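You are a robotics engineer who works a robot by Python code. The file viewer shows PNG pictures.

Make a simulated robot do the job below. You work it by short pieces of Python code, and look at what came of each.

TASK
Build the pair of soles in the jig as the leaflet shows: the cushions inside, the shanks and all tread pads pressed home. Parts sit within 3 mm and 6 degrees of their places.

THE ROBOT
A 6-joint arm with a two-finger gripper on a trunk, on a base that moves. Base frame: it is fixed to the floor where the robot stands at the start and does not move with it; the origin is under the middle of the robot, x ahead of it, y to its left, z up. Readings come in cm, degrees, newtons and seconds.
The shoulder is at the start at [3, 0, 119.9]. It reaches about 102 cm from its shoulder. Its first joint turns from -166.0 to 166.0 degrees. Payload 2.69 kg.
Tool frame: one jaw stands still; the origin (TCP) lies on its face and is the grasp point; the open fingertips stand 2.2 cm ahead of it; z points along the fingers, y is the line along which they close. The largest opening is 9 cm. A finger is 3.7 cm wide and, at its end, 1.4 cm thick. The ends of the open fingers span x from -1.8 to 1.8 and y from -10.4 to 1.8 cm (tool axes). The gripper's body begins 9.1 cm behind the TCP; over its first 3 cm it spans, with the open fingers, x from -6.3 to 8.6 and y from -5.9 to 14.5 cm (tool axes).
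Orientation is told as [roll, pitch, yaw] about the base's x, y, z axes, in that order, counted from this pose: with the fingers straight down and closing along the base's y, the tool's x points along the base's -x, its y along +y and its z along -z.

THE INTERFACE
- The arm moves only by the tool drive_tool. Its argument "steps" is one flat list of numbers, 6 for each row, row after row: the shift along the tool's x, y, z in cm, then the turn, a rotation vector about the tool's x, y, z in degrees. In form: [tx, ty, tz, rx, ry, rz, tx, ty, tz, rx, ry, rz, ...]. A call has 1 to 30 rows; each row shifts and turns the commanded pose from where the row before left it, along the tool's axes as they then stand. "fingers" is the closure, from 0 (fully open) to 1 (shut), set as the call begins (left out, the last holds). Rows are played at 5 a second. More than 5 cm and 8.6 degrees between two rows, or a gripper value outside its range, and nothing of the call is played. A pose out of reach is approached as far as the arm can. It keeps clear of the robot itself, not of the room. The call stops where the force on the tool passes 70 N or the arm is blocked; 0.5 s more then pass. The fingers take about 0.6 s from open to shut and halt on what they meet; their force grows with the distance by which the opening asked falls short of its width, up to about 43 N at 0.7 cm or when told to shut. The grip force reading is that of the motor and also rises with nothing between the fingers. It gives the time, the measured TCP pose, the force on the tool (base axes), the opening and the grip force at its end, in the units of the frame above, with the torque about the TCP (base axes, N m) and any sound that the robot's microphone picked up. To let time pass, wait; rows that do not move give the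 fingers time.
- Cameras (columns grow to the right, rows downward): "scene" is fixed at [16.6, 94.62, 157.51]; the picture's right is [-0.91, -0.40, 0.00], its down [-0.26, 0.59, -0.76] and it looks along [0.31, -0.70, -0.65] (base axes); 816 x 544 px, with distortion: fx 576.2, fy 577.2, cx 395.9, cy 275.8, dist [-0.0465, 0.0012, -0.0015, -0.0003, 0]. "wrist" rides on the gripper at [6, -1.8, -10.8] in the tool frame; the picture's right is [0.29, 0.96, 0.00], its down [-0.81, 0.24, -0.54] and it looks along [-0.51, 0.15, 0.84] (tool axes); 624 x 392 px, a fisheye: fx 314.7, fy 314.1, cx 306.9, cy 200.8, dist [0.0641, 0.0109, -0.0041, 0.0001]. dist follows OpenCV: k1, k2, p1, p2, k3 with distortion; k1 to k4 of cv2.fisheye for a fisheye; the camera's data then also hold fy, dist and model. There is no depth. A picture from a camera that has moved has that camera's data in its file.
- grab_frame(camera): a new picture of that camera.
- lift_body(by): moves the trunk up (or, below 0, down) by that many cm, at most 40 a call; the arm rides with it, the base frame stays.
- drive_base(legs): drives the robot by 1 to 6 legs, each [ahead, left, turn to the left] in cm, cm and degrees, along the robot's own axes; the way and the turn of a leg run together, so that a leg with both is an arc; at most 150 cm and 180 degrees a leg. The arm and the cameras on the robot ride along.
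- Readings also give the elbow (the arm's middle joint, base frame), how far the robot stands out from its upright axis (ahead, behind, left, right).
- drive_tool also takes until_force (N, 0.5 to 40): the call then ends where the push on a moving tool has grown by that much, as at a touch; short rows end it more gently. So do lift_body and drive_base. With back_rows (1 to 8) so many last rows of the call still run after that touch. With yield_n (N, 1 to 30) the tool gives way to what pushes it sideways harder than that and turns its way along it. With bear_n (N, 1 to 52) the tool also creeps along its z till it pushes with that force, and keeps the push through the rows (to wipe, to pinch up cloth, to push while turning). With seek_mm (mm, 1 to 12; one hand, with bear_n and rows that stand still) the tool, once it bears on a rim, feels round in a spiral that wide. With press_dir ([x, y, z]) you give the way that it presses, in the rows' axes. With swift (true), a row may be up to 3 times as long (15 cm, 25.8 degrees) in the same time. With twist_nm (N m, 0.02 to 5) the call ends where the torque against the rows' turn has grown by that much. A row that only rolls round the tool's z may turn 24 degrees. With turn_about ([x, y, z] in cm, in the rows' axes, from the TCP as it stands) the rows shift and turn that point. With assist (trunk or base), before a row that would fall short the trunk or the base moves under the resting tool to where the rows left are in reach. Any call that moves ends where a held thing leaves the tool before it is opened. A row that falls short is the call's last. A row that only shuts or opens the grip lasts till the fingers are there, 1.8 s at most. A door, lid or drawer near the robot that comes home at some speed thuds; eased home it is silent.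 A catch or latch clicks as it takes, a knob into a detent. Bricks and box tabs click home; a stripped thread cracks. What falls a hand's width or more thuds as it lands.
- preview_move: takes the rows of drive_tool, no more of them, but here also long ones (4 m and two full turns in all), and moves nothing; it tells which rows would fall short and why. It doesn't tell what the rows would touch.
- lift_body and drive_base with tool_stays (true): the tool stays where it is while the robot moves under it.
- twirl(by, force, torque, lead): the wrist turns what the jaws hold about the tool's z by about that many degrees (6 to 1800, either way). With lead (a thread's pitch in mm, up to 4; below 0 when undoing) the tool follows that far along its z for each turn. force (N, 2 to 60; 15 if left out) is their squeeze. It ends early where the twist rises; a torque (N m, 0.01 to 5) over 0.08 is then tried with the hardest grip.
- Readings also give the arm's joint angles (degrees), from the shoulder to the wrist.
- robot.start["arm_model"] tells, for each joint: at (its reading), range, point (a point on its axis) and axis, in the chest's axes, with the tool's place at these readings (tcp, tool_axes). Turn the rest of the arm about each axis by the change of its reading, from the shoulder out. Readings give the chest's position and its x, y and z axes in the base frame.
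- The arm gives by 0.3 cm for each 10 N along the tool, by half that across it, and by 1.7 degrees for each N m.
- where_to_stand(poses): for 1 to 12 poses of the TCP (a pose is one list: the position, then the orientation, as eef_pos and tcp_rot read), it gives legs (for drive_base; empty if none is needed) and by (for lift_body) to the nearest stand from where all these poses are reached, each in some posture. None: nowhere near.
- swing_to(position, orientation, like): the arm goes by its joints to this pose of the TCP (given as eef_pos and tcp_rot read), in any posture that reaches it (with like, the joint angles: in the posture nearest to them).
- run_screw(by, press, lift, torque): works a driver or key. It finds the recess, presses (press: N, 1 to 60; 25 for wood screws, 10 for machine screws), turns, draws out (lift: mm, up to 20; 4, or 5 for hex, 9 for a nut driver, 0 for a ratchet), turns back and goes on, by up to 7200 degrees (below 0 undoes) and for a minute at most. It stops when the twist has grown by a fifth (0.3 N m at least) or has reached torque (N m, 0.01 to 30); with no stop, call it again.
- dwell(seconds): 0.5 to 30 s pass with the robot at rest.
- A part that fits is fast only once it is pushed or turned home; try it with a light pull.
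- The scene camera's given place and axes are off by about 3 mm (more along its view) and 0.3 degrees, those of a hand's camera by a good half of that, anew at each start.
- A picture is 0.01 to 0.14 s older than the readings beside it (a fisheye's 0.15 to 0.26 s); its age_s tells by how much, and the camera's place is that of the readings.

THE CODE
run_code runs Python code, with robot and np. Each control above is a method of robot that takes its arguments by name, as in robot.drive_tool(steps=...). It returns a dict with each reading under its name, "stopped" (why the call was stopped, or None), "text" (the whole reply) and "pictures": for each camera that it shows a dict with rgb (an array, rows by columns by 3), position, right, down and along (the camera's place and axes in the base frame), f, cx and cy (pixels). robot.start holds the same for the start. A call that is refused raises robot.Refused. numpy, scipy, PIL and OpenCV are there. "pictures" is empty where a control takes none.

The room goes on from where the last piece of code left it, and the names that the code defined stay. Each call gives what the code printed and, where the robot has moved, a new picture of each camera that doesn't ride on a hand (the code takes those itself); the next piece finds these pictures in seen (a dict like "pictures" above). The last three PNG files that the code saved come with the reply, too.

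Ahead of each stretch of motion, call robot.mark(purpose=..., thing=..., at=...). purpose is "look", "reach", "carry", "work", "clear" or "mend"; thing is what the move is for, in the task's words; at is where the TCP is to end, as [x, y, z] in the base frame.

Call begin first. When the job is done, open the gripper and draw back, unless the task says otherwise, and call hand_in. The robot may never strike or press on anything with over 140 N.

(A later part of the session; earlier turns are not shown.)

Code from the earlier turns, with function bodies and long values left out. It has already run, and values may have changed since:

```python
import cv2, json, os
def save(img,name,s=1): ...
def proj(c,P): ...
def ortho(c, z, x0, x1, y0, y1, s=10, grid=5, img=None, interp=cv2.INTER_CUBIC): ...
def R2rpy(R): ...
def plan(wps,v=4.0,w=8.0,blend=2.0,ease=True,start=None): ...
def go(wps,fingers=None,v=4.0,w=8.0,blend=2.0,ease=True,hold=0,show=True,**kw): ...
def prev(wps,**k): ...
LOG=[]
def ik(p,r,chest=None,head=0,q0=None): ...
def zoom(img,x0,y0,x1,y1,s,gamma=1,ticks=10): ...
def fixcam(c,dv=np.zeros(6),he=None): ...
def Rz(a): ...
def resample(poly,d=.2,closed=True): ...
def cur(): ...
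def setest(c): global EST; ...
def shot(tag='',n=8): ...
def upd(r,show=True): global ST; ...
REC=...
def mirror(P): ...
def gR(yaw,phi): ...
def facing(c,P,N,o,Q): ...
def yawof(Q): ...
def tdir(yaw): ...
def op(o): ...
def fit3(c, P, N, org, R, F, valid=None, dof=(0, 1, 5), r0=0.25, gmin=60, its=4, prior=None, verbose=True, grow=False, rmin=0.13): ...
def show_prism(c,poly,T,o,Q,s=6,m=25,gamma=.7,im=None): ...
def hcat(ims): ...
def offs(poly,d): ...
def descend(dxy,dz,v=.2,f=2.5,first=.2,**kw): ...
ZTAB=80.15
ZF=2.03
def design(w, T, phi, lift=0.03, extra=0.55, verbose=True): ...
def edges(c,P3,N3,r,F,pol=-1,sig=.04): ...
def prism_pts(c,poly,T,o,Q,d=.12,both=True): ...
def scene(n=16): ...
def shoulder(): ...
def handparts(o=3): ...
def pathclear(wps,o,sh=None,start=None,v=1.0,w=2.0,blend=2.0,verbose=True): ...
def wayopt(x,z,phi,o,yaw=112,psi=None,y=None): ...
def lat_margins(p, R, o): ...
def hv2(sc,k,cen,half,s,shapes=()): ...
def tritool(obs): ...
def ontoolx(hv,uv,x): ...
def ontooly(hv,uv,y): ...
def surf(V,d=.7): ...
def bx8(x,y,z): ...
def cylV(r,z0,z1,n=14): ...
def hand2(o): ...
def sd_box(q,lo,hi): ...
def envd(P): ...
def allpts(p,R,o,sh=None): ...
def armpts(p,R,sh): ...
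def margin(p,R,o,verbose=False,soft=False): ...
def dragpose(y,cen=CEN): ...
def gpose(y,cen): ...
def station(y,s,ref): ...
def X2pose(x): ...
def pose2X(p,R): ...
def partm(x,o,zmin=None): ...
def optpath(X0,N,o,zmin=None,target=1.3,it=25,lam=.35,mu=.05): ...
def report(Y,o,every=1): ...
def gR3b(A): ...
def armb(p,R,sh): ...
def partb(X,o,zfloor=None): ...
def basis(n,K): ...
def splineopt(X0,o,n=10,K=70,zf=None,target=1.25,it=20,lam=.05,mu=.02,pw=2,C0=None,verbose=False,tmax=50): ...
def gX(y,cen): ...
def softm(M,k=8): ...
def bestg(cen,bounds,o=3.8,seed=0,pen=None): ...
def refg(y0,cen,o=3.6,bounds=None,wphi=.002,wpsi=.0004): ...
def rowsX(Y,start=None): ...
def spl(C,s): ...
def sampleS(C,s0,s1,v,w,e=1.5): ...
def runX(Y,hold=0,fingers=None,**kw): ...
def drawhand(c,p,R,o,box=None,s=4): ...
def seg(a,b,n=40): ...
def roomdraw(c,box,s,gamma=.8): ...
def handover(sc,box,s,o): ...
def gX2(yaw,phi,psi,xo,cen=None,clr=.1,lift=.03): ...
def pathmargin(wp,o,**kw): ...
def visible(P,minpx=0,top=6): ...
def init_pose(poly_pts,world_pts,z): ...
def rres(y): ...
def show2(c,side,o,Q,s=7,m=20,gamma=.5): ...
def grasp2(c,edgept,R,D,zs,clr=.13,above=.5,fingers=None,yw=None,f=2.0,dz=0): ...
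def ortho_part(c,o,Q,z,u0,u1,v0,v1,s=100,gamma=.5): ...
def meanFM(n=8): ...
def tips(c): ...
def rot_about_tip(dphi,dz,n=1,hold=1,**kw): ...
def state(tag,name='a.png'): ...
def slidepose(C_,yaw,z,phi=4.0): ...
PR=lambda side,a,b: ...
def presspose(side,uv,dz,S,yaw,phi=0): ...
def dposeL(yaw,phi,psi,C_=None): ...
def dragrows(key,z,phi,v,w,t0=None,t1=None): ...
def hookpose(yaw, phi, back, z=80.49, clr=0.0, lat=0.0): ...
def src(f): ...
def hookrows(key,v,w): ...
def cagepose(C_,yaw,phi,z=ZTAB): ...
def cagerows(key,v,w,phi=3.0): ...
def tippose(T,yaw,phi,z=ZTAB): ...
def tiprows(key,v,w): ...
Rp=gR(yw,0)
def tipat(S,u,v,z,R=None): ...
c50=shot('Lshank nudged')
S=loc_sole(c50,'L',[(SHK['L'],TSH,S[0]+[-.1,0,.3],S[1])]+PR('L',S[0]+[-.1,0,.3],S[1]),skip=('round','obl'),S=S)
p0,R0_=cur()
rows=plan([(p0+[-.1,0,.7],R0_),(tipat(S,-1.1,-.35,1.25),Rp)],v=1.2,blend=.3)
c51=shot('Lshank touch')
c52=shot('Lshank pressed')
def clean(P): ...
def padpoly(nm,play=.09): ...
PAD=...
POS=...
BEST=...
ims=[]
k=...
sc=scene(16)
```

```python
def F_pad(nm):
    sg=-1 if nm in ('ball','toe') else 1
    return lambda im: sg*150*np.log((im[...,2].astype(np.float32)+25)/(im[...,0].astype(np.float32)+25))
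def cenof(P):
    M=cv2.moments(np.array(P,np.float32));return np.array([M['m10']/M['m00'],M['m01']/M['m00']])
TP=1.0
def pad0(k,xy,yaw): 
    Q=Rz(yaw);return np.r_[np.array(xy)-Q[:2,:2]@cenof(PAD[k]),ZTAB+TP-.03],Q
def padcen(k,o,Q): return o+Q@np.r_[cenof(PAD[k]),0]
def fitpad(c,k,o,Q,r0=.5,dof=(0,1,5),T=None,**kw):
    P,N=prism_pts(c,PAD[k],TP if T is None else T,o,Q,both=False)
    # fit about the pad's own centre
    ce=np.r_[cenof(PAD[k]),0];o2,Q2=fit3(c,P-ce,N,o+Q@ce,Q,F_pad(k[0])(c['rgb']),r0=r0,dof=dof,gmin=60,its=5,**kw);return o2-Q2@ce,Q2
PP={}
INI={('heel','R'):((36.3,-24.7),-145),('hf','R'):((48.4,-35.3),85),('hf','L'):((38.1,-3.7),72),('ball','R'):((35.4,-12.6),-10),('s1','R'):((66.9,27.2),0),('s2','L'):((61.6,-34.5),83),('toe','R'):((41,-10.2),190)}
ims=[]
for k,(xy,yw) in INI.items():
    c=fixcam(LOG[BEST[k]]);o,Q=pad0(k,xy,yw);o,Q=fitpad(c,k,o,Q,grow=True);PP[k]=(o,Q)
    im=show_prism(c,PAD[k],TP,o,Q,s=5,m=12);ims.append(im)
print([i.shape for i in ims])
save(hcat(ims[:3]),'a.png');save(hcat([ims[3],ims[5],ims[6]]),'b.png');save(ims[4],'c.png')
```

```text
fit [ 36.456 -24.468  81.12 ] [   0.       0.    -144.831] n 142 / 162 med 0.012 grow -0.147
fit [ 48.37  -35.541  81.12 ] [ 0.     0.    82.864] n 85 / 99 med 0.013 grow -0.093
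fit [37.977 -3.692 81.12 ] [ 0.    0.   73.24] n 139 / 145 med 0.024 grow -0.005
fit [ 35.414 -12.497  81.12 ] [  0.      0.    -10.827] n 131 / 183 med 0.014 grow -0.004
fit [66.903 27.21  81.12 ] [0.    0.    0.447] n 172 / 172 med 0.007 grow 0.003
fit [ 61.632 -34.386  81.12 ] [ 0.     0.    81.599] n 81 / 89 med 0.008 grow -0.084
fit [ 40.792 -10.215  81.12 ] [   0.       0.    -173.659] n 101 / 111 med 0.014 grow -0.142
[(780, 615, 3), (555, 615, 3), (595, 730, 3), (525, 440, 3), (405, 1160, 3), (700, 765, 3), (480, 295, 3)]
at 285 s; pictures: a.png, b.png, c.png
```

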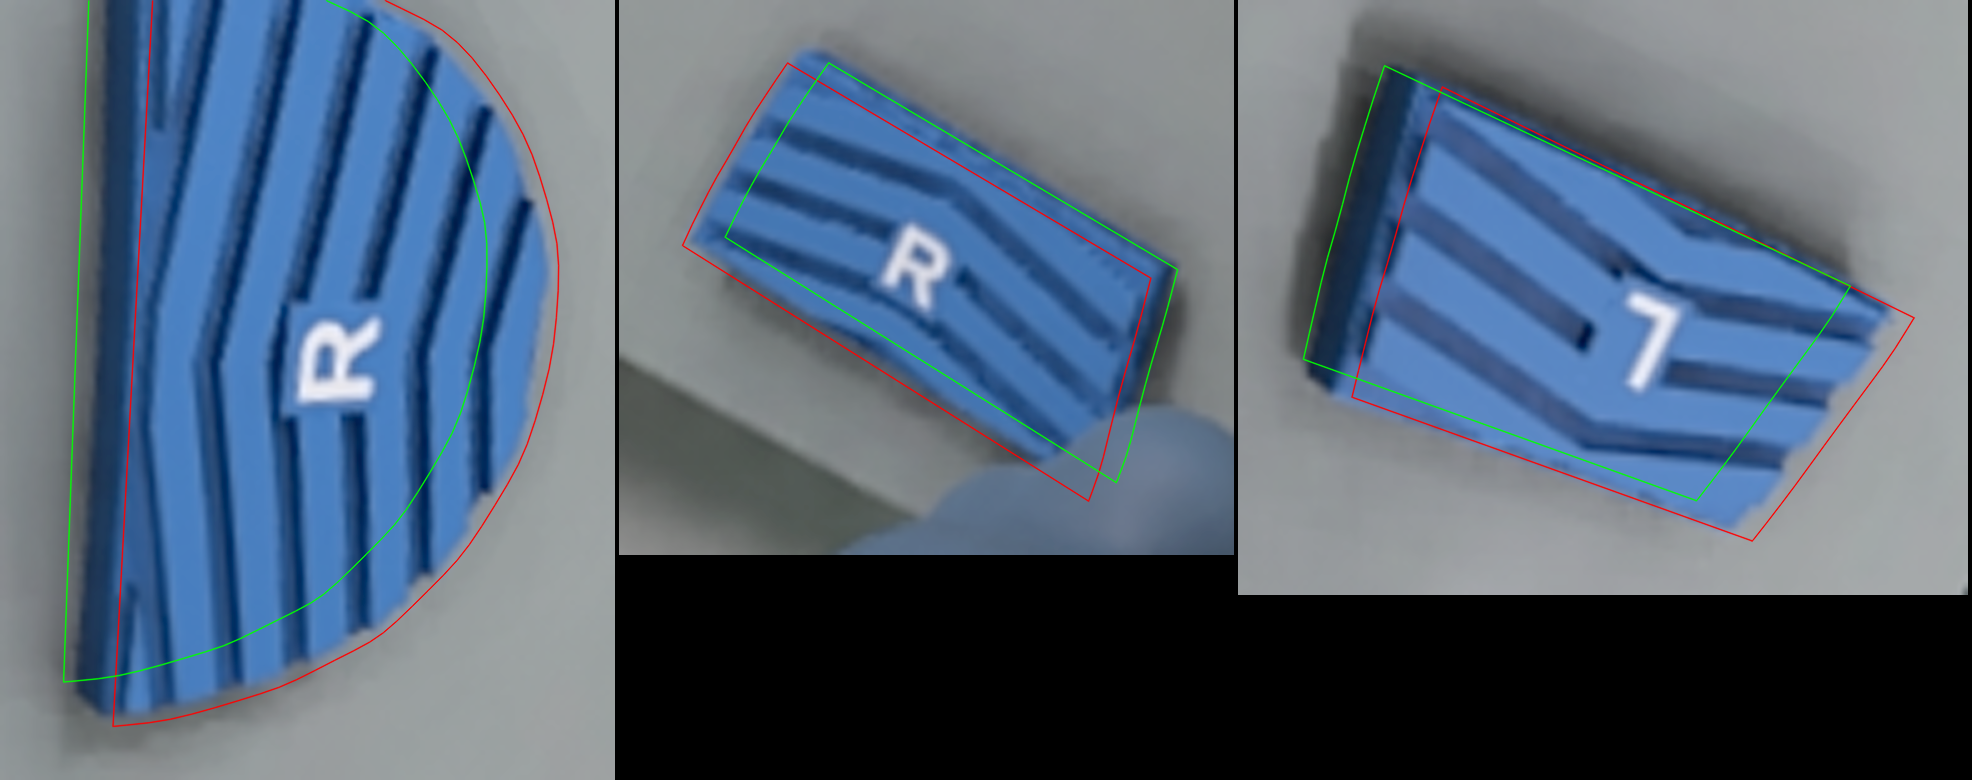

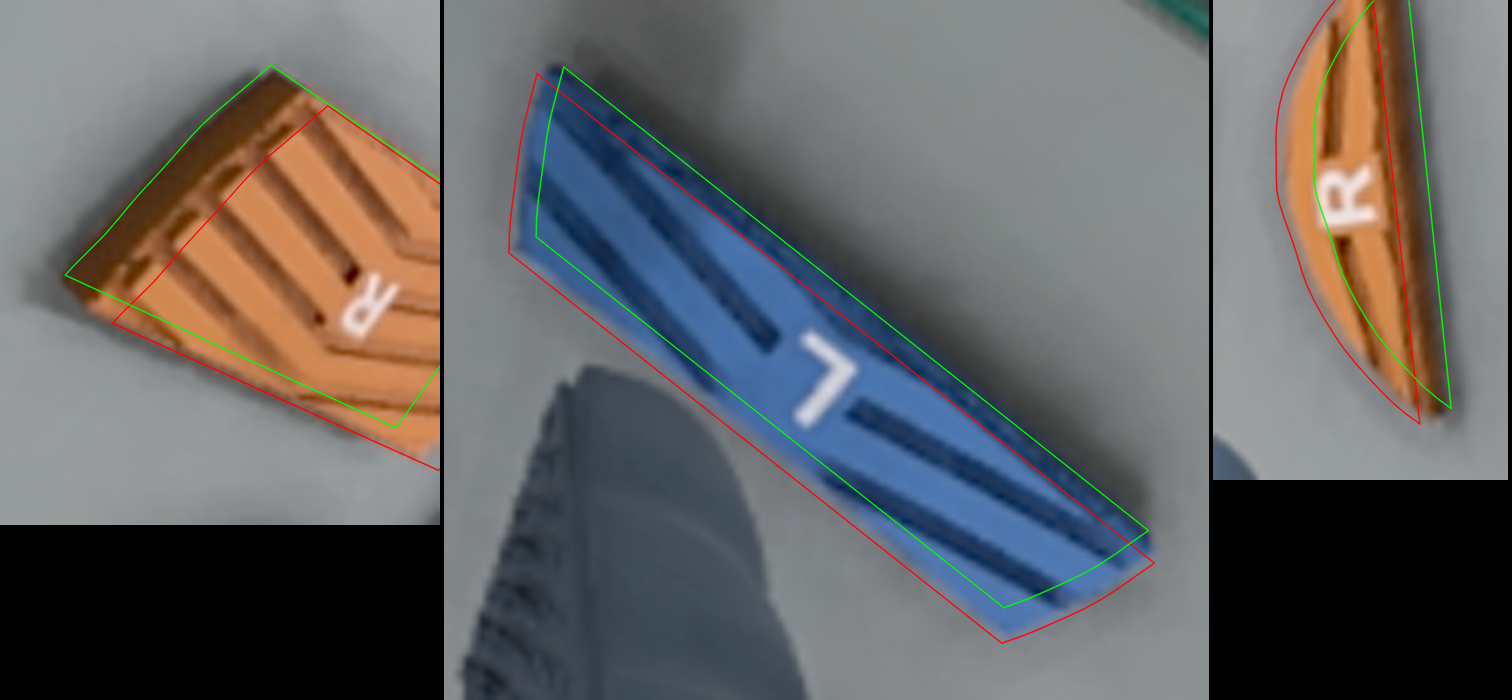

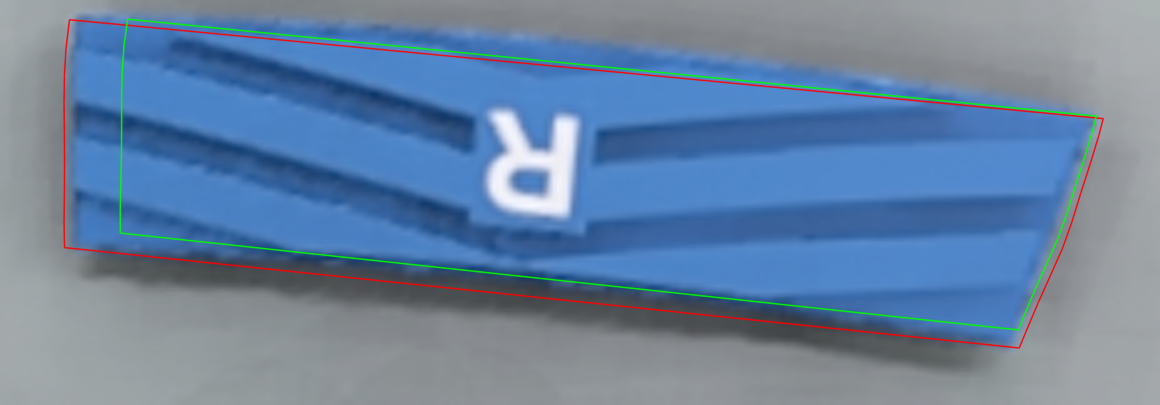

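```python
def ortho_side(c,o,Q,u,v0,v1,z0,z1,s=160,gamma=.55):
    vs=v1-(np.arange(int((v1-v0)*s))+.5)/s;zs=z1-(np.arange(int((z1-z0)*s))+.5)/s;V_,Z_=np.meshgrid(vs,zs)
    uv=proj(c,o+np.stack([np.full_like(V_,u),V_,Z_],-1).reshape(-1,3)@Q.T).reshape(V_.shape+(2,)).astype(np.float32)
    im=cv2.remap(c['rgb'],uv[...,0],uv[...,1],cv2.INTER_CUBIC);im=(255*(im/255.)**gamma).astype(np.uint8)
    for z in np.arange(np.ceil(z0*5)/5,z1,.2):
        cv2.line(im,(0,int((z1-z)*s)),(10,int((z1-z)*s)),(255,255,0),1);cv2.putText(im,'%.1f'%z,(12,int((z1-z)*s)+4),0,.4,(255,255,0),1)
        for v in np.arange(np.ceil(v0),v1): cv2.drawMarker(im,(int((v1-v)*s),int((z1-z)*s)),(255,255,0),cv2.MARKER_CROSS,5,1)
    return im
ims=[]
for i in (84,87,90,91):
    c=fixcam(LOG[i]);P=proj(c,np.array([[66.9,27.2,80.6]]))[0];print(i,P,c['position'])
c=fixcam(LOG[84]);save(zoom(c['rgb'],525,15,624,150,9,.55,0),'a.png')
c=fixcam(LOG[91]);a1=zoom(c['rgb'],430,200,495,320,9,.55,0)
c=fixcam(LOG[63]);a2=zoom(c['rgb'],530,170,624,275,10,.55,0)
save(hcat([a1,a2]),'b.png')
c=fixcam(LOG[15]);save(zoom(c['rgb'],410,55,545,160,10,.55,0),'c.png')
```

```text
84 [572.118 142.161] [72.746 23.83  93.162]
87 [221.437 -48.175] [60.094 35.713 93.166]
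90 [393.684 331.062] [55.03  45.061 93.341]
91 [459.527 268.131] [59.284 42.748 93.81 ]
at 285 s; pictures: a.png, b.png, c.png
```

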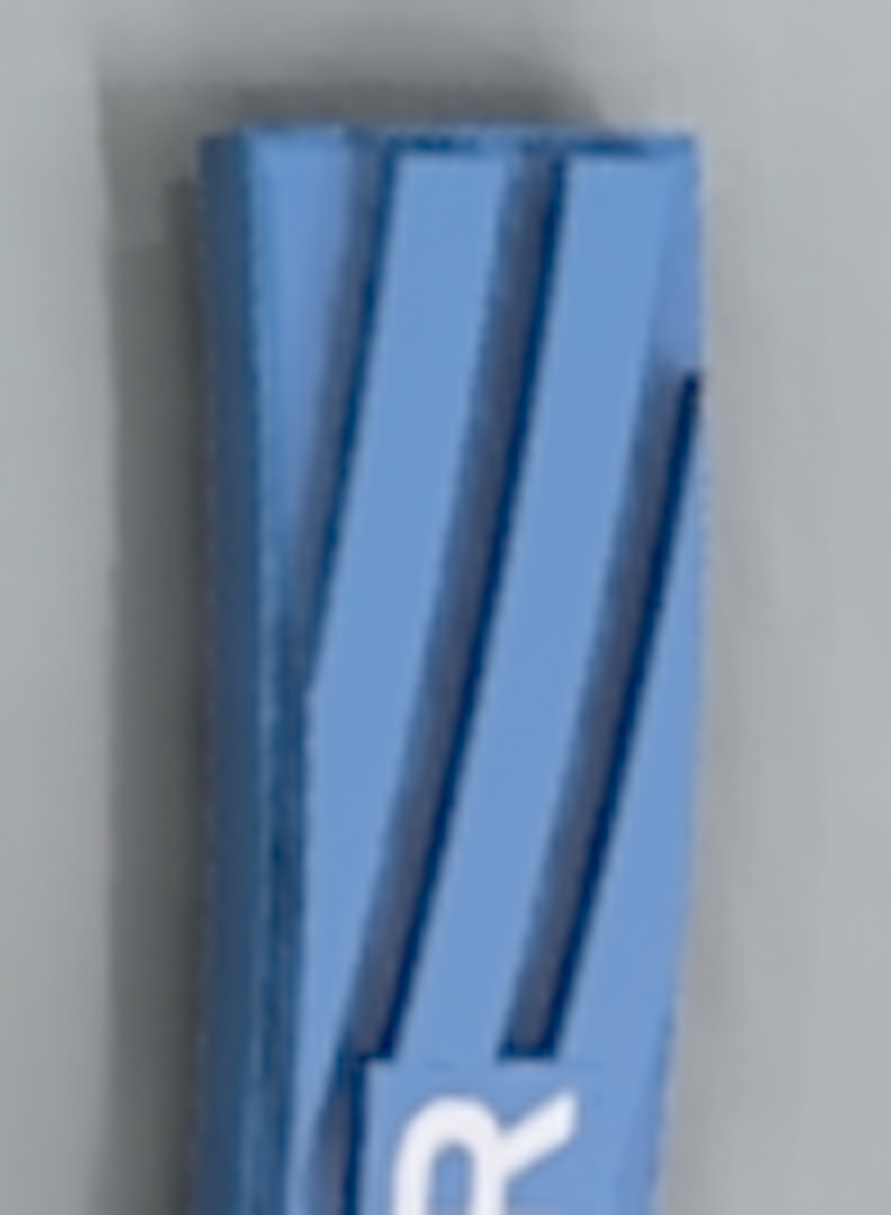

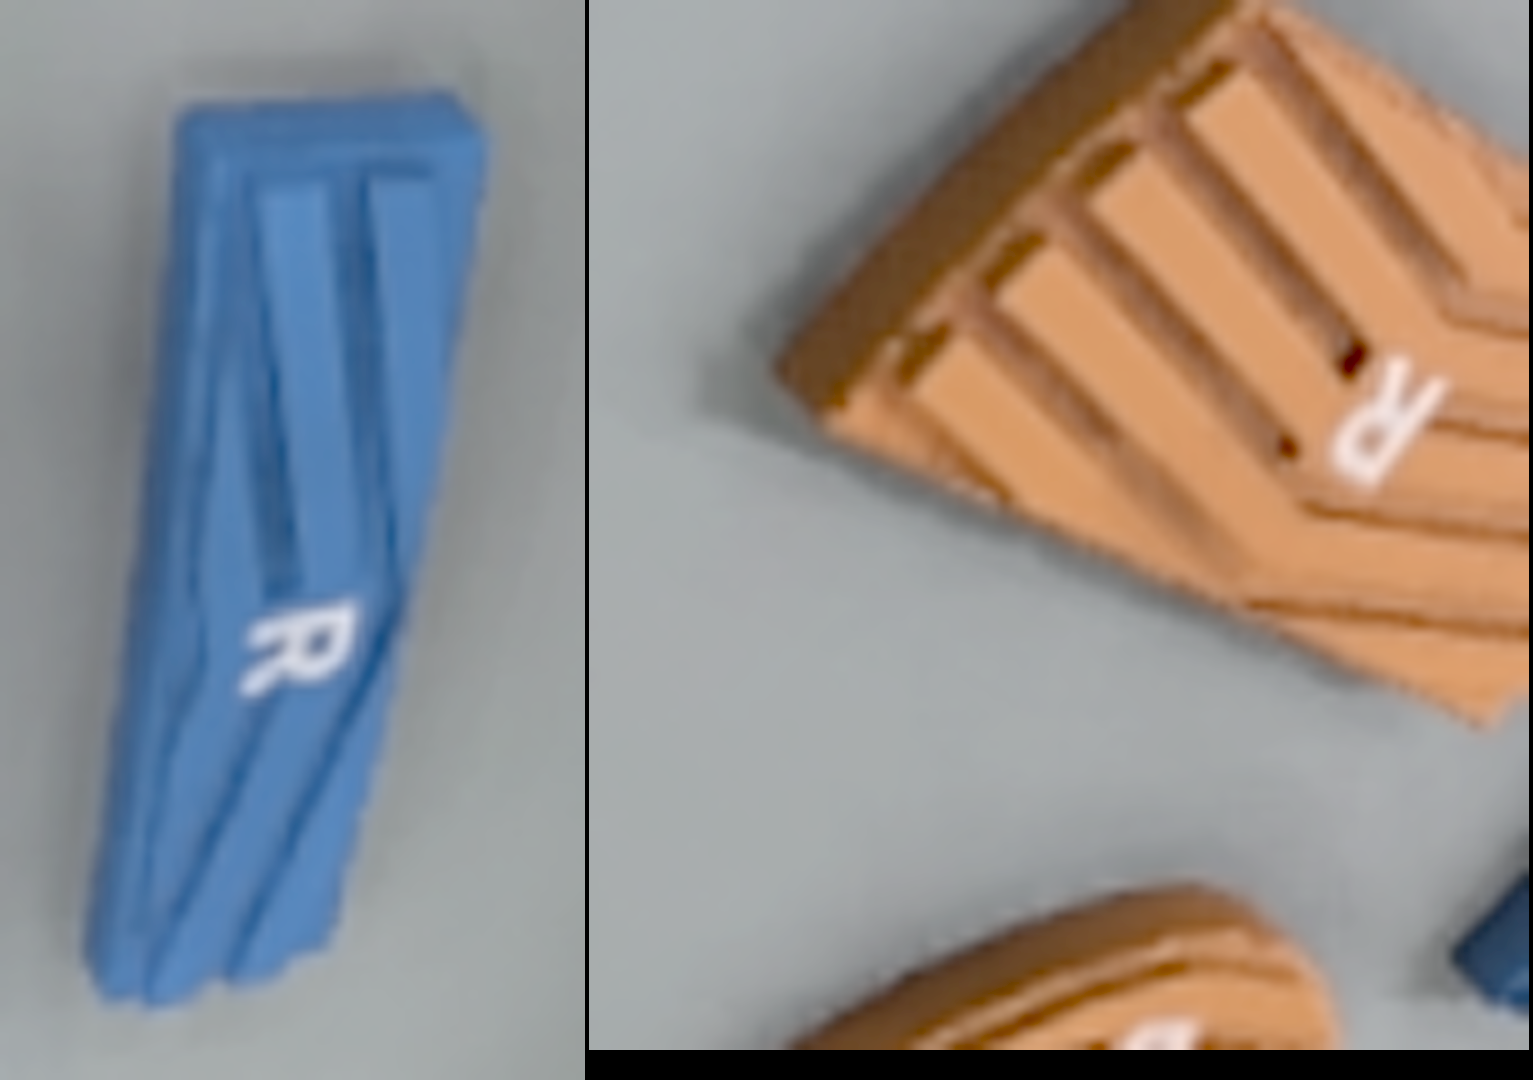

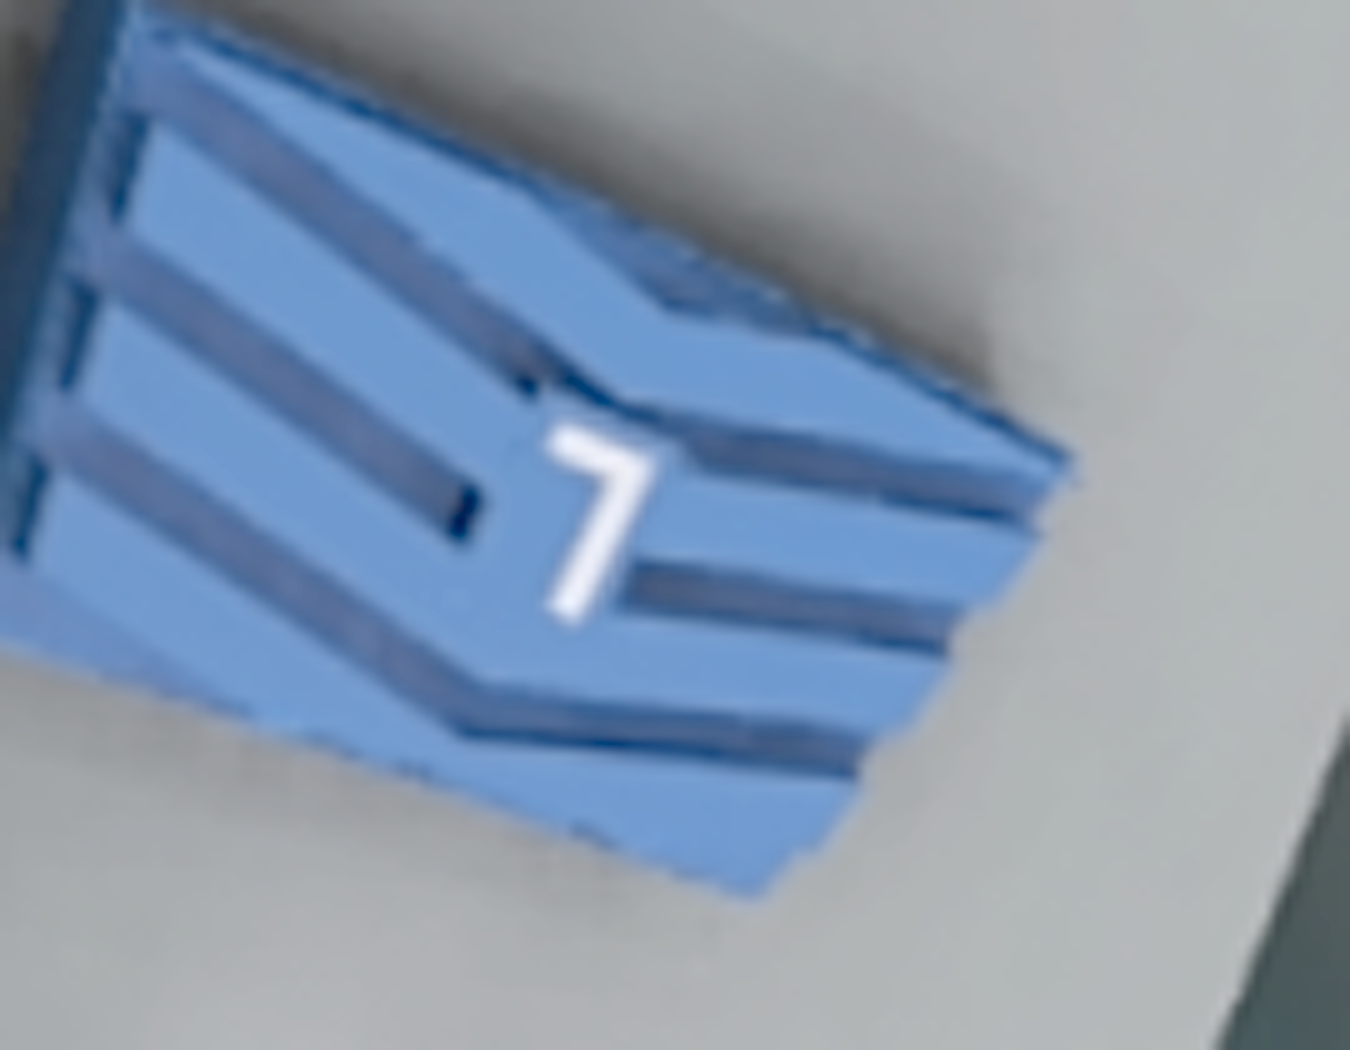

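```python
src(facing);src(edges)
TB=.7;HR=.28;DI=.15
def pad_pts(c,poly,o,Q,tb,d=.12):
    P,N=resample(poly,d);cam=Q.T@(c['position']-o)
    tn=((P-cam[:2])*N).sum(1)/cam[2]      # >0: side faces away from the camera
    far=tn>0
    P2=P+N*(np.maximum(HR*tn-DI,0)*.65)[:,None]
    return np.c_[P2,np.where(far,0,-tb)],N
def pad0(k,xy,yaw,z=ZTAB-.03):
    Q=Rz(yaw);return np.r_[np.array(xy)-Q[:2,:2]@cenof(PAD[k]),z+TB],Q
def fitpad(c,k,o,Q,r0=.5,dof=(0,1,5),tb=None,valid=None,**kw):
    P,N=pad_pts(c,PAD[k],o,Q,TB if tb is None else tb)
    ce=np.r_[cenof(PAD[k]),0];o2,Q2=fit3(c,P-ce,N,o+Q@ce,Q,F_pad(k[0])(c['rgb']),r0=r0,dof=dof,gmin=60,its=5,valid=None if valid is None else valid(P),**kw);return o2-Q2@ce,Q2
def showpad(c,k,o,Q,s=5,m=14,gamma=.6,rec=None,both=False):
    P,N=resample(PAD[k],.2);top=proj(c,o+np.c_[P,np.zeros(len(P))]@Q.T);bot=proj(c,o+np.c_[P,np.full(len(P),-TB)]@Q.T)
    x0,y0=np.maximum(np.minimum(top.min(0),bot.min(0))-m,0).astype(int);x1,y1=(np.maximum(top.max(0),bot.max(0))+m).astype(int)
    im=zoom(c['rgb'],x0,y0,min(x1,c['rgb'].shape[1]),min(y1,c['rgb'].shape[0]),s,gamma,0);im2=im.copy()
    for U_,col in ((top,(255,0,0)),(bot,(0,255,0))):
        for q in U_: cv2.circle(im,(int(round((q[0]-x0+.5)*s-.5)),int(round((q[1]-y0+.5)*s-.5))),1,col,-1)
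    if rec is not None:
        Pr,_=resample(REC[k[0]] if k[1]=='L' else mirror(REC[k[0]]),.15)
        for q in proj(c,rec[0]+np.c_[Pr,np.zeros(len(Pr))]@rec[1].T): cv2.circle(im,(int(round((q[0]-x0+.5)*s-.5)),int(round((q[1]-y0+.5)*s-.5))),1,(255,255,0),-1)
    return hcat([im,im2]) if both else im
for k,ids in [(('s1','R'),(84,88,89,91)),(('hf','L'),(14,15,16)),(('heel','R'),(76,77,74)),(('s2','L'),(37,46,39)),(('hf','R'),(46,39))]:
    for i in ids:
        c=fixcam(LOG[i]);out=[]
        for tb in (.5,.7,.9):
            o,Q=PP[k];o=np.r_[o[:2],80.12+tb];P,N=pad_pts(c,PAD[k],o,Q,tb)
            o,Q=fitpad(c,k,o,Q,tb=tb,verbose=False)
            P,N=pad_pts(c,PAD[k],o,Q,tb);d,g,ok=edges(c,o+P@Q.T,np.c_[N,np.zeros(len(N))]@Q.T,.25,F_pad(k[0])(c['rgb']),-1);kk=ok&(g>60)
            sg=[np.median(d[kk&m]).round(2) if (kk&m).sum()>3 else np.nan for m in (N[:,0]>.7,N[:,0]<-.7,N[:,1]>.7,N[:,1]<-.7)]
            out.append('tb %.1f u %.2f v %.2f'%(tb,sg[0]+sg[1],sg[2]+sg[3]))
        print(k,i,(Q.T@(c['position']-padcen(k,o,Q))).round(0),out)
```

```text
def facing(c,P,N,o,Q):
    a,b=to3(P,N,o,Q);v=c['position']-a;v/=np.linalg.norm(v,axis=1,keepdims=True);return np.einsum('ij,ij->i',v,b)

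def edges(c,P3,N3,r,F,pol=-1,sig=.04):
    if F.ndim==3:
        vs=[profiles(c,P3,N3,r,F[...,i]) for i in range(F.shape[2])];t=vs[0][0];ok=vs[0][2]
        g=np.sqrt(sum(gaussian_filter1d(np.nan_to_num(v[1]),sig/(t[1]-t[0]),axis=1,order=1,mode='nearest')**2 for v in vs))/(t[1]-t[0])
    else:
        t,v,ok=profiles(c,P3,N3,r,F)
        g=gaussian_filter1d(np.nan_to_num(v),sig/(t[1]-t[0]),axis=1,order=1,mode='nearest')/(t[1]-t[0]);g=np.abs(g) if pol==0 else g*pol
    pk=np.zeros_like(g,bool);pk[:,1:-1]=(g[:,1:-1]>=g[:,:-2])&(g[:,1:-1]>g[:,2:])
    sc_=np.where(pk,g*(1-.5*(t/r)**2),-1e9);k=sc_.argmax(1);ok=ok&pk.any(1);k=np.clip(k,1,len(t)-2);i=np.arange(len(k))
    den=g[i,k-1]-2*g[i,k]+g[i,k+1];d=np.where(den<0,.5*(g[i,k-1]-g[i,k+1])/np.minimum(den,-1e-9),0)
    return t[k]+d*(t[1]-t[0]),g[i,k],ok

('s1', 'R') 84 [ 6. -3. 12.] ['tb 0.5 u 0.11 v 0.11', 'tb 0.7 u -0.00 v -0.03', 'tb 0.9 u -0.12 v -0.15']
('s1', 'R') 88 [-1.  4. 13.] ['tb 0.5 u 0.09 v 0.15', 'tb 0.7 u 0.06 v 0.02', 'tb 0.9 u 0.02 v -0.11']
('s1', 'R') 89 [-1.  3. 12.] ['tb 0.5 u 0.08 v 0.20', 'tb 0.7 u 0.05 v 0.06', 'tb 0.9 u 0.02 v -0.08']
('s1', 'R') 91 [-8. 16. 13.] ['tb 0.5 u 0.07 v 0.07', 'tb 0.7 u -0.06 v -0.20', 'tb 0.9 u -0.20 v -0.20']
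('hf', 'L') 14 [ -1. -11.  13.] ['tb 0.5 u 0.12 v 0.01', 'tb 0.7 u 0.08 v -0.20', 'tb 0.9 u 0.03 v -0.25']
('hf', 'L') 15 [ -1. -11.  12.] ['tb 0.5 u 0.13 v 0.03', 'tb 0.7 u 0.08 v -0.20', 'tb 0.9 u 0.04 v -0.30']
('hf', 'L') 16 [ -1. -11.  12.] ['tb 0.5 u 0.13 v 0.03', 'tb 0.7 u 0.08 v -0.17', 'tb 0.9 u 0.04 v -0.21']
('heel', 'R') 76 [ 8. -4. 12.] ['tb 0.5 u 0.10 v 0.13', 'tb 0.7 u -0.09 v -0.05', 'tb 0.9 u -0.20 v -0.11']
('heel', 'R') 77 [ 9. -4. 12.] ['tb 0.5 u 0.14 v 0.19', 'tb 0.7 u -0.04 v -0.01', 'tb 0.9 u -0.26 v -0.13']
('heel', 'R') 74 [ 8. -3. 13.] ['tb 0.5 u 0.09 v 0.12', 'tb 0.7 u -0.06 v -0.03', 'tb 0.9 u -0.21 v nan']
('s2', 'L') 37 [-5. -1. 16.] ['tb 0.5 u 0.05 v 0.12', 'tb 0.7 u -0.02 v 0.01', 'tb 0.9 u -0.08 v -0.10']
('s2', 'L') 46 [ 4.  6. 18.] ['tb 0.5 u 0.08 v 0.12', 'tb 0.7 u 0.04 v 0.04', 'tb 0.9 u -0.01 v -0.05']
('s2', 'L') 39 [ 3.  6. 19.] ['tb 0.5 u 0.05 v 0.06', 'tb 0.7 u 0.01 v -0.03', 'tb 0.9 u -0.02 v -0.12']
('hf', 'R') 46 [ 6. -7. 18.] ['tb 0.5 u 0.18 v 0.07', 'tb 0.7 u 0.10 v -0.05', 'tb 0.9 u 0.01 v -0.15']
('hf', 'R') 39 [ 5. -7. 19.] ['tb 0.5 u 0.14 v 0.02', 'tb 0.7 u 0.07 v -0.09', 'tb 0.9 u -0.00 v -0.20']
at 285 s; pictures: none, as the robot has not moved
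```

```python
TB=.58;TT=.85
PAD={(nm,s):(padpoly(nm,.07) if s=='L' else mirror(padpoly(nm,.07))) for nm in ['heel','hf','ball','s1','s2','toe'] for s in 'LR'}
for k,(xy,yw) in INI.items():
    c=fixcam(LOG[BEST[k]]);o,Q=pad0(k,xy,yw);o,Q=fitpad(c,k,o,Q,verbose=False);PP[k]=(o,Q);print(k,padcen(k,o,Q).round(2),round(yawof(Q),1))
k=('heel','L');c=fixcam(LOG[13]);print(c['position'])
o,Q=pad0(k,(60,-5.3),3);c=fixcam(LOG[32]);o,Q=fitpad(c,k,o,Q,r0=.8);PP[k]=(o,Q)
for w in (2.87,4.53,3.39,1.98,1.8,1.68):
    for ph_ in {2.87:(5,10,13,16),4.53:(4,7,10),3.39:(7,10,13),1.98:(15,20,25),1.8:(15,20,25),1.68:(15,20,25)}[w]: design(w,TT,ph_)
def padgrip(k,o,Q,side,v0,D,clr=.13,z=None):
    # side: +1 fixed jaw on the toe side, -1 on the heel side
    P=PAD[k];u=P[:,0].max() if side>0 else P[:,0].min();yw=(yawof(Q)-90*side+180)%360-180
    e=o+Q@[u,v0,0];g=e+tdir(yw)*(clr-D['hf']);return np.r_[g[:2],(ZTAB if z is None else z)+D['Hpre']],gR(yw,D['phi']),yw
save(showpad(c,k,o,Q),'a.png')
```

```text
('heel', 'R') [ 36.63 -24.44  80.7 ] -144.8
('hf', 'R') [ 48.27 -35.55  80.7 ] 83.0
('hf', 'L') [37.9  -3.64 80.7 ] 73.2
('ball', 'R') [ 35.51 -12.52  80.7 ] -11.1
('s1', 'R') [66.94 27.1  80.7 ] 0.4
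('s2', 'L') [ 61.61 -34.34  80.7 ] 81.6
('toe', 'R') [ 40.66 -10.17  80.7 ] -174.1
[50.783 -7.732 97.285]
Traceback (most recent call last):
  File "code203", line 6, in <module>
    o,Q=pad0(k,(60,-5.3),3);c=fixcam(LOG[32]);o,Q=fitpad(c,k,o,Q,r0=.8);PP[k]=(o,Q)
                                                  ~~~~~~^^^^^^^^^^^^^^^
  File "code202", line 13, in fitpad
    ce=np.r_[cenof(PAD[k]),0];o2,Q2=fit3(c,P-ce,N,o+Q@ce,Q,F_pad(k[0])(c['rgb']),r0=r0,dof=dof,gmin=60,its=5,valid=None if valid is None else valid(P),**kw);return o2-Q2@ce,Q2
                                    ~~~~^^^^^^^^^^^^^^^^^^^^^^^^^^^^^^^^^^^^^^^^^^^^^^^^^^^^^^^^^^^^^^^^^^^^^^^^^^^^^^^^^^^^^^^^^^^^^^^^^^^^^^^^^^^^^^^^^^^^
  File "code49", line 7, in fit3
    k=ok&(g>gmin)&(True if valid is None else valid);dr=rays(c,proj(c,(P3+N3*d[:,None])[k]))
                                                        ~~~~^^^^^^^^^^^^^^^^^^^^^^^^^^^^^^^^
  File "code2", line 11, in rays
    n=n.reshape(-1,2); d=np.c_[n,np.ones(len(n))]@camR(c)
      ^^^^^^^^^
AttributeError: 'NoneType' object has no attribute 'reshape'
at 285 s; pictures: none, as the robot has not moved
```

```python
def padgrip(k,o,Q,side,v0,D,clr=.13,z=None):
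    # side: +1 fixed jaw on the toe side, -1 on the heel side
    P=PAD[k];u=P[:,0].max() if side>0 else P[:,0].min();yw=(yawof(Q)-90*side+180)%360-180
    e=o+Q@[u,v0,0];g=e+tdir(yw)*(clr-D['hf']);return np.r_[g[:2],(ZTAB if z is None else z)+D['Hpre']],gR(yw,D['phi']),yw
for w in (2.87,4.53,3.39,1.98,1.8,1.68):
    for ph_ in {2.87:(5,10,13,16),4.53:(4,7,10),3.39:(7,10,13),1.98:(15,20,25),1.8:(15,20,25),1.68:(15,20,25)}[w]: design(w,TT,ph_)
print(visible([60,-5,81],top=10),visible([60,-25,81],top=10))
ims=[]
for (x,y),ids in (((60,-5),(13,12,32,34,35)),((60,-25),(32,39,46,34,35))):
    ims.append(np.hstack([(255*(ortho(fixcam(LOG[i]),80.8,x-6,x+6,y-6,y+6,32,2)/255.)**.7).astype(np.uint8) for i in ids]))
save(np.vstack(ims),'a.png')
```

```text
{'w': 2.87, 'T': 0.85, 'phi': 5.0, 'o': 2.87, 'pre': 3.42, 'H': 2.05, 'Hpre': 2.02, 'hf': 0.11, 'tip': 0.03, 'ballb': 0.18}
{'w': 2.87, 'T': 0.85, 'phi': 10.0, 'o': 2.86, 'pre': 3.41, 'H': 2.18, 'Hpre': 2.31, 'hf': 0.23, 'tip': 0.18, 'ballb': 0.03}
{'w': 2.87, 'T': 0.85, 'phi': 13.0, 'o': 2.84, 'pre': 3.39, 'H': 2.34, 'Hpre': 2.49, 'hf': 0.34, 'tip': 0.36, 'ballb': 0.03}
{'w': 2.87, 'T': 0.85, 'phi': 16.0, 'o': 2.81, 'pre': 3.36, 'H': 2.48, 'Hpre': 2.67, 'hf': 0.47, 'tip': 0.53, 'ballb': 0.03}
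{'w': 4.53, 'T': 0.85, 'phi': 4.0, 'o': 4.54, 'pre': 5.09, 'H': 2.06, 'Hpre': 2.03, 'hf': 0.08, 'tip': 0.03, 'ballb': 0.04}
{'w': 4.53, 'T': 0.85, 'phi': 7.0, 'o': 4.53, 'pre': 5.08, 'H': 2.31, 'Hpre': 2.31, 'hf': 0.18, 'tip': 0.29, 'ballb': 0.03}
{'w': 4.53, 'T': 0.85, 'phi': 10.0, 'o': 4.5, 'pre': 5.05, 'H': 2.56, 'Hpre': 2.59, 'hf': 0.3, 'tip': 0.56, 'ballb': 0.03}
{'w': 3.39, 'T': 0.85, 'phi': 7.0, 'o': 3.39, 'pre': 3.94, 'H': 2.14, 'Hpre': 2.21, 'hf': 0.16, 'tip': 0.12, 'ballb': 0.03}
{'w': 3.39, 'T': 0.85, 'phi': 10.0, 'o': 3.38, 'pre': 3.93, 'H': 2.33, 'Hpre': 2.43, 'hf': 0.26, 'tip': 0.33, 'ballb': 0.03}
{'w': 3.39, 'T': 0.85, 'phi': 13.0, 'o': 3.35, 'pre': 3.9, 'H': 2.51, 'Hpre': 2.64, 'hf': 0.38, 'tip': 0.53, 'ballb': 0.03}
{'w': 1.98, 'T': 0.85, 'phi': 15.0, 'o': 1.96, 'pre': 2.51, 'H': 2.05, 'Hpre': 2.28, 'hf': 0.32, 'tip': 0.09, 'ballb': 0.03}
{'w': 1.98, 'T': 0.85, 'phi': 20.0, 'o': 1.92, 'pre': 2.47, 'H': 2.21, 'Hpre': 2.48, 'hf': 0.5, 'tip': 0.31, 'ballb': 0.03}
{'w': 1.98, 'T': 0.85, 'phi': 25.0, 'o': 1.86, 'pre': 2.41, 'H': 2.35, 'Hpre': 2.66, 'hf': 0.7, 'tip': 0.51, 'ballb': 0.03}
{'w': 1.8, 'T': 0.85, 'phi': 15.0, 'o': 1.78, 'pre': 2.33, 'H': 1.99, 'Hpre': 2.2, 'hf': 0.31, 'tip': 0.03, 'ballb': 0.06}
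{'w': 1.8, 'T': 0.85, 'phi': 20.0, 'o': 1.75, 'pre': 2.3, 'H': 2.12, 'Hpre': 2.4, 'hf': 0.46, 'tip': 0.21, 'ballb': 0.03}
{'w': 1.8, 'T': 0.85, 'phi': 25.0, 'o': 1.69, 'pre': 2.24, 'H': 2.24, 'Hpre': 2.56, 'hf': 0.65, 'tip': 0.4, 'ballb': 0.03}
{'w': 1.68, 'T': 0.85, 'phi': 15.0, 'o': 1.65, 'pre': 2.2, 'H': 1.99, 'Hpre': 2.14, 'hf': 0.31, 'tip': 0.03, 'ballb': 0.13}
{'w': 1.68, 'T': 0.85, 'phi': 20.0, 'o': 1.64, 'pre': 2.19, 'H': 2.05, 'Hpre': 2.33, 'hf': 0.44, 'tip': 0.14, 'ballb': 0.03}
{'w': 1.68, 'T': 0.85, 'phi': 25.0, 'o': 1.59, 'pre': 2.14, 'H': 2.16, 'Hpre': 2.49, 'hf': 0.61, 'tip': 0.32, 'ballb': 0.03}
[(18.9, 13, 'hoverC1', array([16., 39.])), (19.3, 33, 'gripB', array([141., 297.])), (20.6, 32, 'hoverB', array([138., 272.])), (29.7, 12, 'rimR', array([ 40., 275.])), (30.1, 78, 'overSoleR', array([384., 309.])), (30.1, 79, 'overSoleR2', array([386., 312.])), (30.1, 80, 'overSoleR3', array([386., 314.])), (30.1, 81, 'relSR', array([383., 315.])), (30.3, 11, 'overR', array([ 42., 267.])), (30.6, 82, 'pressSR', array([421., 334.]))] [(14.3, 33, 'gripB', array([436.,  22.])), (15.8, 32, 'hoverB', array([403.,  14.])), (20.4, 39, 'gap1', array([437.,  23.])), (21.3, 37, 'mouth', array([316., 267.])), (21.3, 38, 'ctx', array([316., 267.])), (21.6, 5, 'gripL', array([407., 308.])), (22.1, 4, 'atL', array([404., 299.])), (27.3, 2, 'hoverL', array([380., 251.])), (27.3, 3, 'hoverL2', array([380., 251.])), (34.7, 56, 'mendSR', array([341., 377.]))]
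at 285 s; pictures: a.png
```

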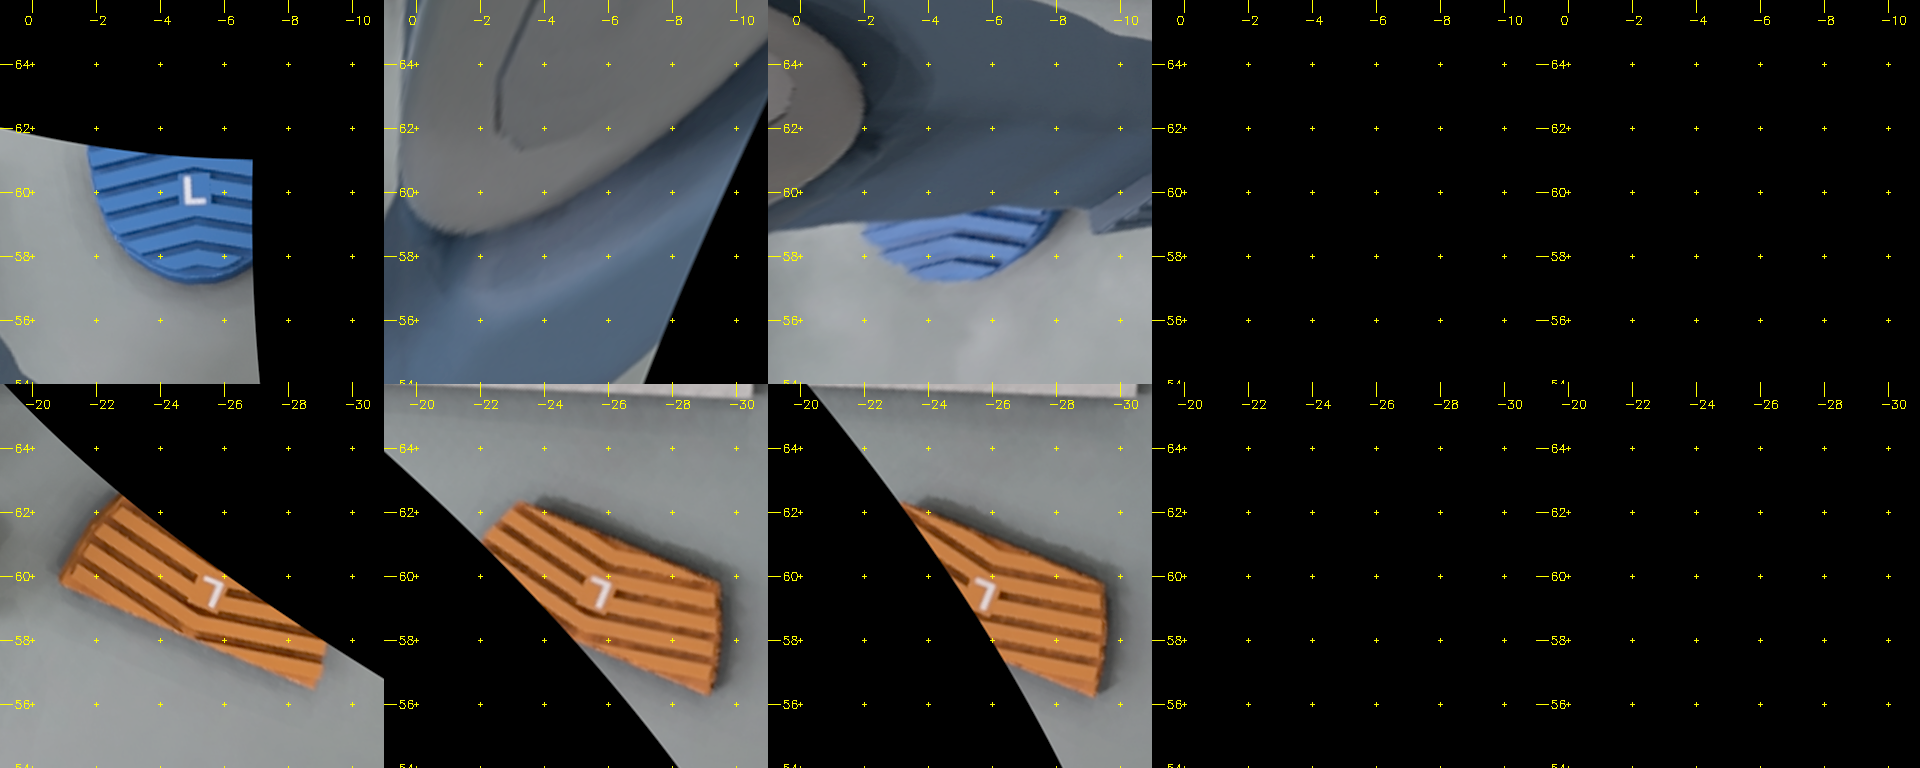

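```python
k=('heel','L');o,Q=pad0(k,(59.9,-5),0);PP[k]=fitpad(fixcam(LOG[13]),k,o,Q)
k=('ball','L');o,Q=pad0(k,(59.5,-25.6),157);PP[k]=fitpad(fixcam(LOG[39]),k,o,Q)
WID={k:np.ptp(PAD[k][:,0]) for k in PAD}
SH=np.array([6.7,-5.9,97.8])
poses=[]
for k,side,v0,ph_ in [(('hf','L'),1,-.4,10),(('hf','R'),1,.4,5),(('hf','R'),1,.4,8),(('hf','R'),1,2.6,8),(('hf','R'),1,.4,10),(('heel','L'),1,-.3,7),(('heel','R'),1,.3,7),(('ball','R'),1,2.7,8),(('ball','R'),-1,.5,8),(('ball','L'),1,-2.7,8),(('ball','L'),-1,-.5,8),(('s2','L'),-1,-.3,20),(('s2','L'),1,-.3,15),(('toe','R'),-1,.1,22)]:
    D=design(WID[k],TT,ph_,verbose=False);p,R,yw=padgrip(k,*PP[k],side,v0,D);print(k,side,ph_,p.round(1),round(yw),end=' | ');margin(p,R,D['pre'],True)
    q,er_=ik(p,R,chest=np.array([3.8,-6,97.8]));print('      ',q.round(0),round(er_,2))
    poses.append([float(x) for x in np.r_[p,R2rpy(R)]])
for sel in ([0,1,5,6],[0,1,5,6,7,9],[0,1,5,6,8,9],[0,1,5,6,7,9,13]):
    print(sel,robot.where_to_stand(poses=[poses[i] for i in sel])['text'])
```

```text
fit [59.96  -5.115 80.7  ] [0.    0.    3.804] n 67 / 166 med 0.011 grow 0.0
fit [ 59.487 -25.733  80.7  ] [  0.      0.    157.251] n 136 / 184 med 0.036 grow 0.0
('hf', 'L') 1 10 [38.3 -2.3 82.5] -17 | leaflet 24.2 (block), back 42.0 (block), right 31.1 (house), strut 24.0 (fixed), table 8.7 (body) reach 31.5
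       [  1.   9.   0. 144.  22.  26.  -4.] 0.0
('hf', 'R') 1 5 [ 48.4 -34.   82.2] -7 | leaflet 14.7 (fixed), back 32.0 (block), right 1.4 (mov), strut 13.6 (fixed), table 9.0 (fixed) reach 51.9
       [ 36.  30.   0. 109.   6.  44. -34.] 0.0
('hf', 'R') 1 8 [ 48.4 -34.1  82.3] -7 | leaflet 14.7 (fixed), back 32.0 (block), right 0.3 (house), strut 13.7 (fixed), table 8.8 (body) reach 52.6
       [ 37.  30.   0. 107.   9.  47. -37.] 0.0
('hf', 'R') 1 8 [ 46.2 -33.8  82.3] -7 | leaflet 16.9 (fixed), back 34.2 (block), right 0.5 (house), strut 15.5 (mov), table 8.8 (body) reach 50.7
       [ 39.  28.   0. 111.  10.  45. -39.] 0.0
('hf', 'R') 1 10 [ 48.4 -34.2  82.5] -7 | leaflet 14.7 (fixed), back 32.0 (block), right -0.5 (house), strut 13.7 (fixed), table 8.7 (body) reach 53.0
       [ 38.  31.   0. 106.  11.  49. -39.] 0.0
('heel', 'L') 1 7 [61.9 -5.  82.5] -86 | leaflet -0.2 (block), back 13.8 (block), right 33.4 (block), strut -0.6 (block), table 9.0 (fixed) reach 52.9
       [ -1.  31.   0. 107.   1.  36.  86.] 0.0
('heel', 'R') 1 7 [ 35.1 -25.6  82.5] 125 | leaflet 23.1 (mov), back 43.8 (cam), right 7.4 (block), strut 21.4 (mov), table 9.0 (fixed) reach 36.6
       [  30.   14.    0.  136.  -11.   34. -146.] 0.0
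('ball', 'R') 1 8 [ 37.5 -10.7  82.4] -101 | leaflet 19.9 (block), back 38.6 (block), right 23.5 (block), strut 20.8 (block), table 8.9 (body) reach 29.0
       [  9.   6.   0. 147.  -1.  20.  93.] 0.61
('ball', 'R') -1 8 [ 33.8 -12.3  82.4] 79 | leaflet 25.1 (mov), back 46.9 (body), right 20.5 (cam), strut 23.6 (mov), table 8.9 (body) reach 32.2
       [ 13.   9.   0. 143.  -0.  36. -92.] 0.0
('ball', 'L') 1 8 [ 58.8 -23.2  82.4] 67 | leaflet 0.2 (mov), back 21.3 (body), right 10.5 (cam), strut 1.2 (mov), table 8.9 (body) reach 58.8
       [ 19.  37.   0.  94.   1.  57. -86.] 0.0
('ball', 'L') -1 8 [ 61.  -26.5  82.4] -113 | leaflet 0.3 (block), back 15.1 (block), right 7.1 (block), strut 3.0 (fixed), table 8.9 (body) reach 55.4
       [ 21.  33.   0. 102.  -0.  37.  92.] 0.0
('s2', 'L') -1 20 [ 61.6 -34.9  82.5] 172 | leaflet 0.8 (mov), back 16.6 (cam), right -1.4 (block), strut 4.3 (mov), table 7.4 (body) reach 60.3
       [ 24.  40.   0.  88. -18.  49. 172.] 4.02
('s2', 'L') 1 15 [ 61.8 -33.6  82.3] -8 | leaflet 2.1 (fixed), back 18.5 (block), right -1.3 (house), strut 4.9 (block), table 7.9 (body) reach 64.3
       [ 32.  45.   0.  81.  16.  61. -32.] 0.0
('toe', 'R') -1 22 [ 41.  -10.2  82.6] -84 | leaflet 20.6 (block), back 37.8 (block), right 25.9 (house), strut 21.5 (block), table 7.1 (body) reach 26.8
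       [ 12.   8.   0. 147.  42.  10.  31.] 2.35
[0, 1, 5, 6] legs: [[-7.5, 0.0, 0.0]]
by: 0.0
[0, 1, 5, 6, 7, 9] legs: [[-7.5, 0.0, 0.0]]
by: 0.0
[0, 1, 5, 6, 8, 9] legs: [[-7.5, 0.0, 0.0]]
by: 0.0
[0, 1, 5, 6, 7, 9, 13] legs: [[-7.5, 7.5, 0.0]]
by: 0.0
at 285 s; pictures: scene
```

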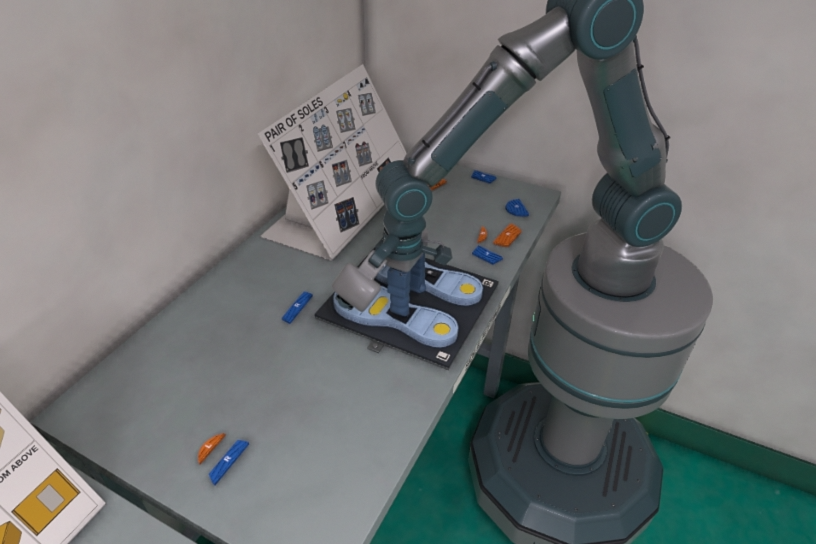

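```python
k=('hf','L');D=design(WID[k],TT,10.5,extra=.7)
pg,Rg,yw=padgrip(k,*PP[k],1,-.45,D,clr=.2);print(pg,yw)
robot.mark(purpose='reach',thing='L heel-front tread pad',at=[float(x) for x in pg.round(1)])
SH=shoulder();db=np.array([-5.8,2.5,0]);p0,R0_=cur()
ph=pg+[0,0,2.2]-db
wp=[(p0+[0,0,3.0],R0_),(np.r_[ph[:2]+[1,8],87.5],Rg),(ph,Rg)];prev(wp);print(pathmargin(wp,3.6))
go(wp,fingers=op(D['pre']),v=4,blend=2)
r=upd(robot.drive_base(legs=[[float(db[0]),float(db[1]),0.]]));print(r['robot x, y, heading'],r['chest position']);SH=shoulder()
c=shot('hfL hover');tips(c)
o,Q=fitpad(c,k,*PP[k]);print(padcen(k,o,Q)-padcen(k,*PP[k]));PP[k]=(o,Q)
save(zoom(c['rgb'],0,0,624,392,2,.6,0),'w.png');save(showpad(c,k,o,Q,both=True),'a.png')
```

```text
{'w': 2.87, 'T': 0.85, 'phi': 10.5, 'o': 2.86, 'pre': 3.56, 'H': 2.21, 'Hpre': 2.38, 'hf': 0.25, 'tip': 0.21, 'ballb': 0.03}
[38.384 -2.279 82.528] -16.81343210438024
10 every row is in reach
[9. 9. 9. 9. 9. 9. 9. 9. 9. 9.]
t 288.3 pos [44.23, -4.84, 84.06] rot [10.3, 0.4, -16.8] F [0.0, 0.8, 0.8] M [-0.02, 0.0, 0.01] open 3.59 grip 0.1 | stop: 
t 289.4 pos [38.71, -2.42, 83.88] rot [10.3, 0.4, -16.8] F [-0.3, 0.3, -1.0] M [0.0, 0.01, -0.02] open 3.59 grip 0.0 | stop: 
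[2.71, -6.32, -0.0] [2.83, -5.99, 97.72]
[ 38.63  -2.34  83.89 -16.81  10.28  -0.43] ball bottom 81.52 fixed 81.89
fit [38.207 -3.94  80.7  ] [ 0.     0.    73.283] n 145 / 145 med 0.02 grow -0.0
[ 0.311 -0.298  0.   ]
at 289 s; pictures: scene, w.png, a.png
```

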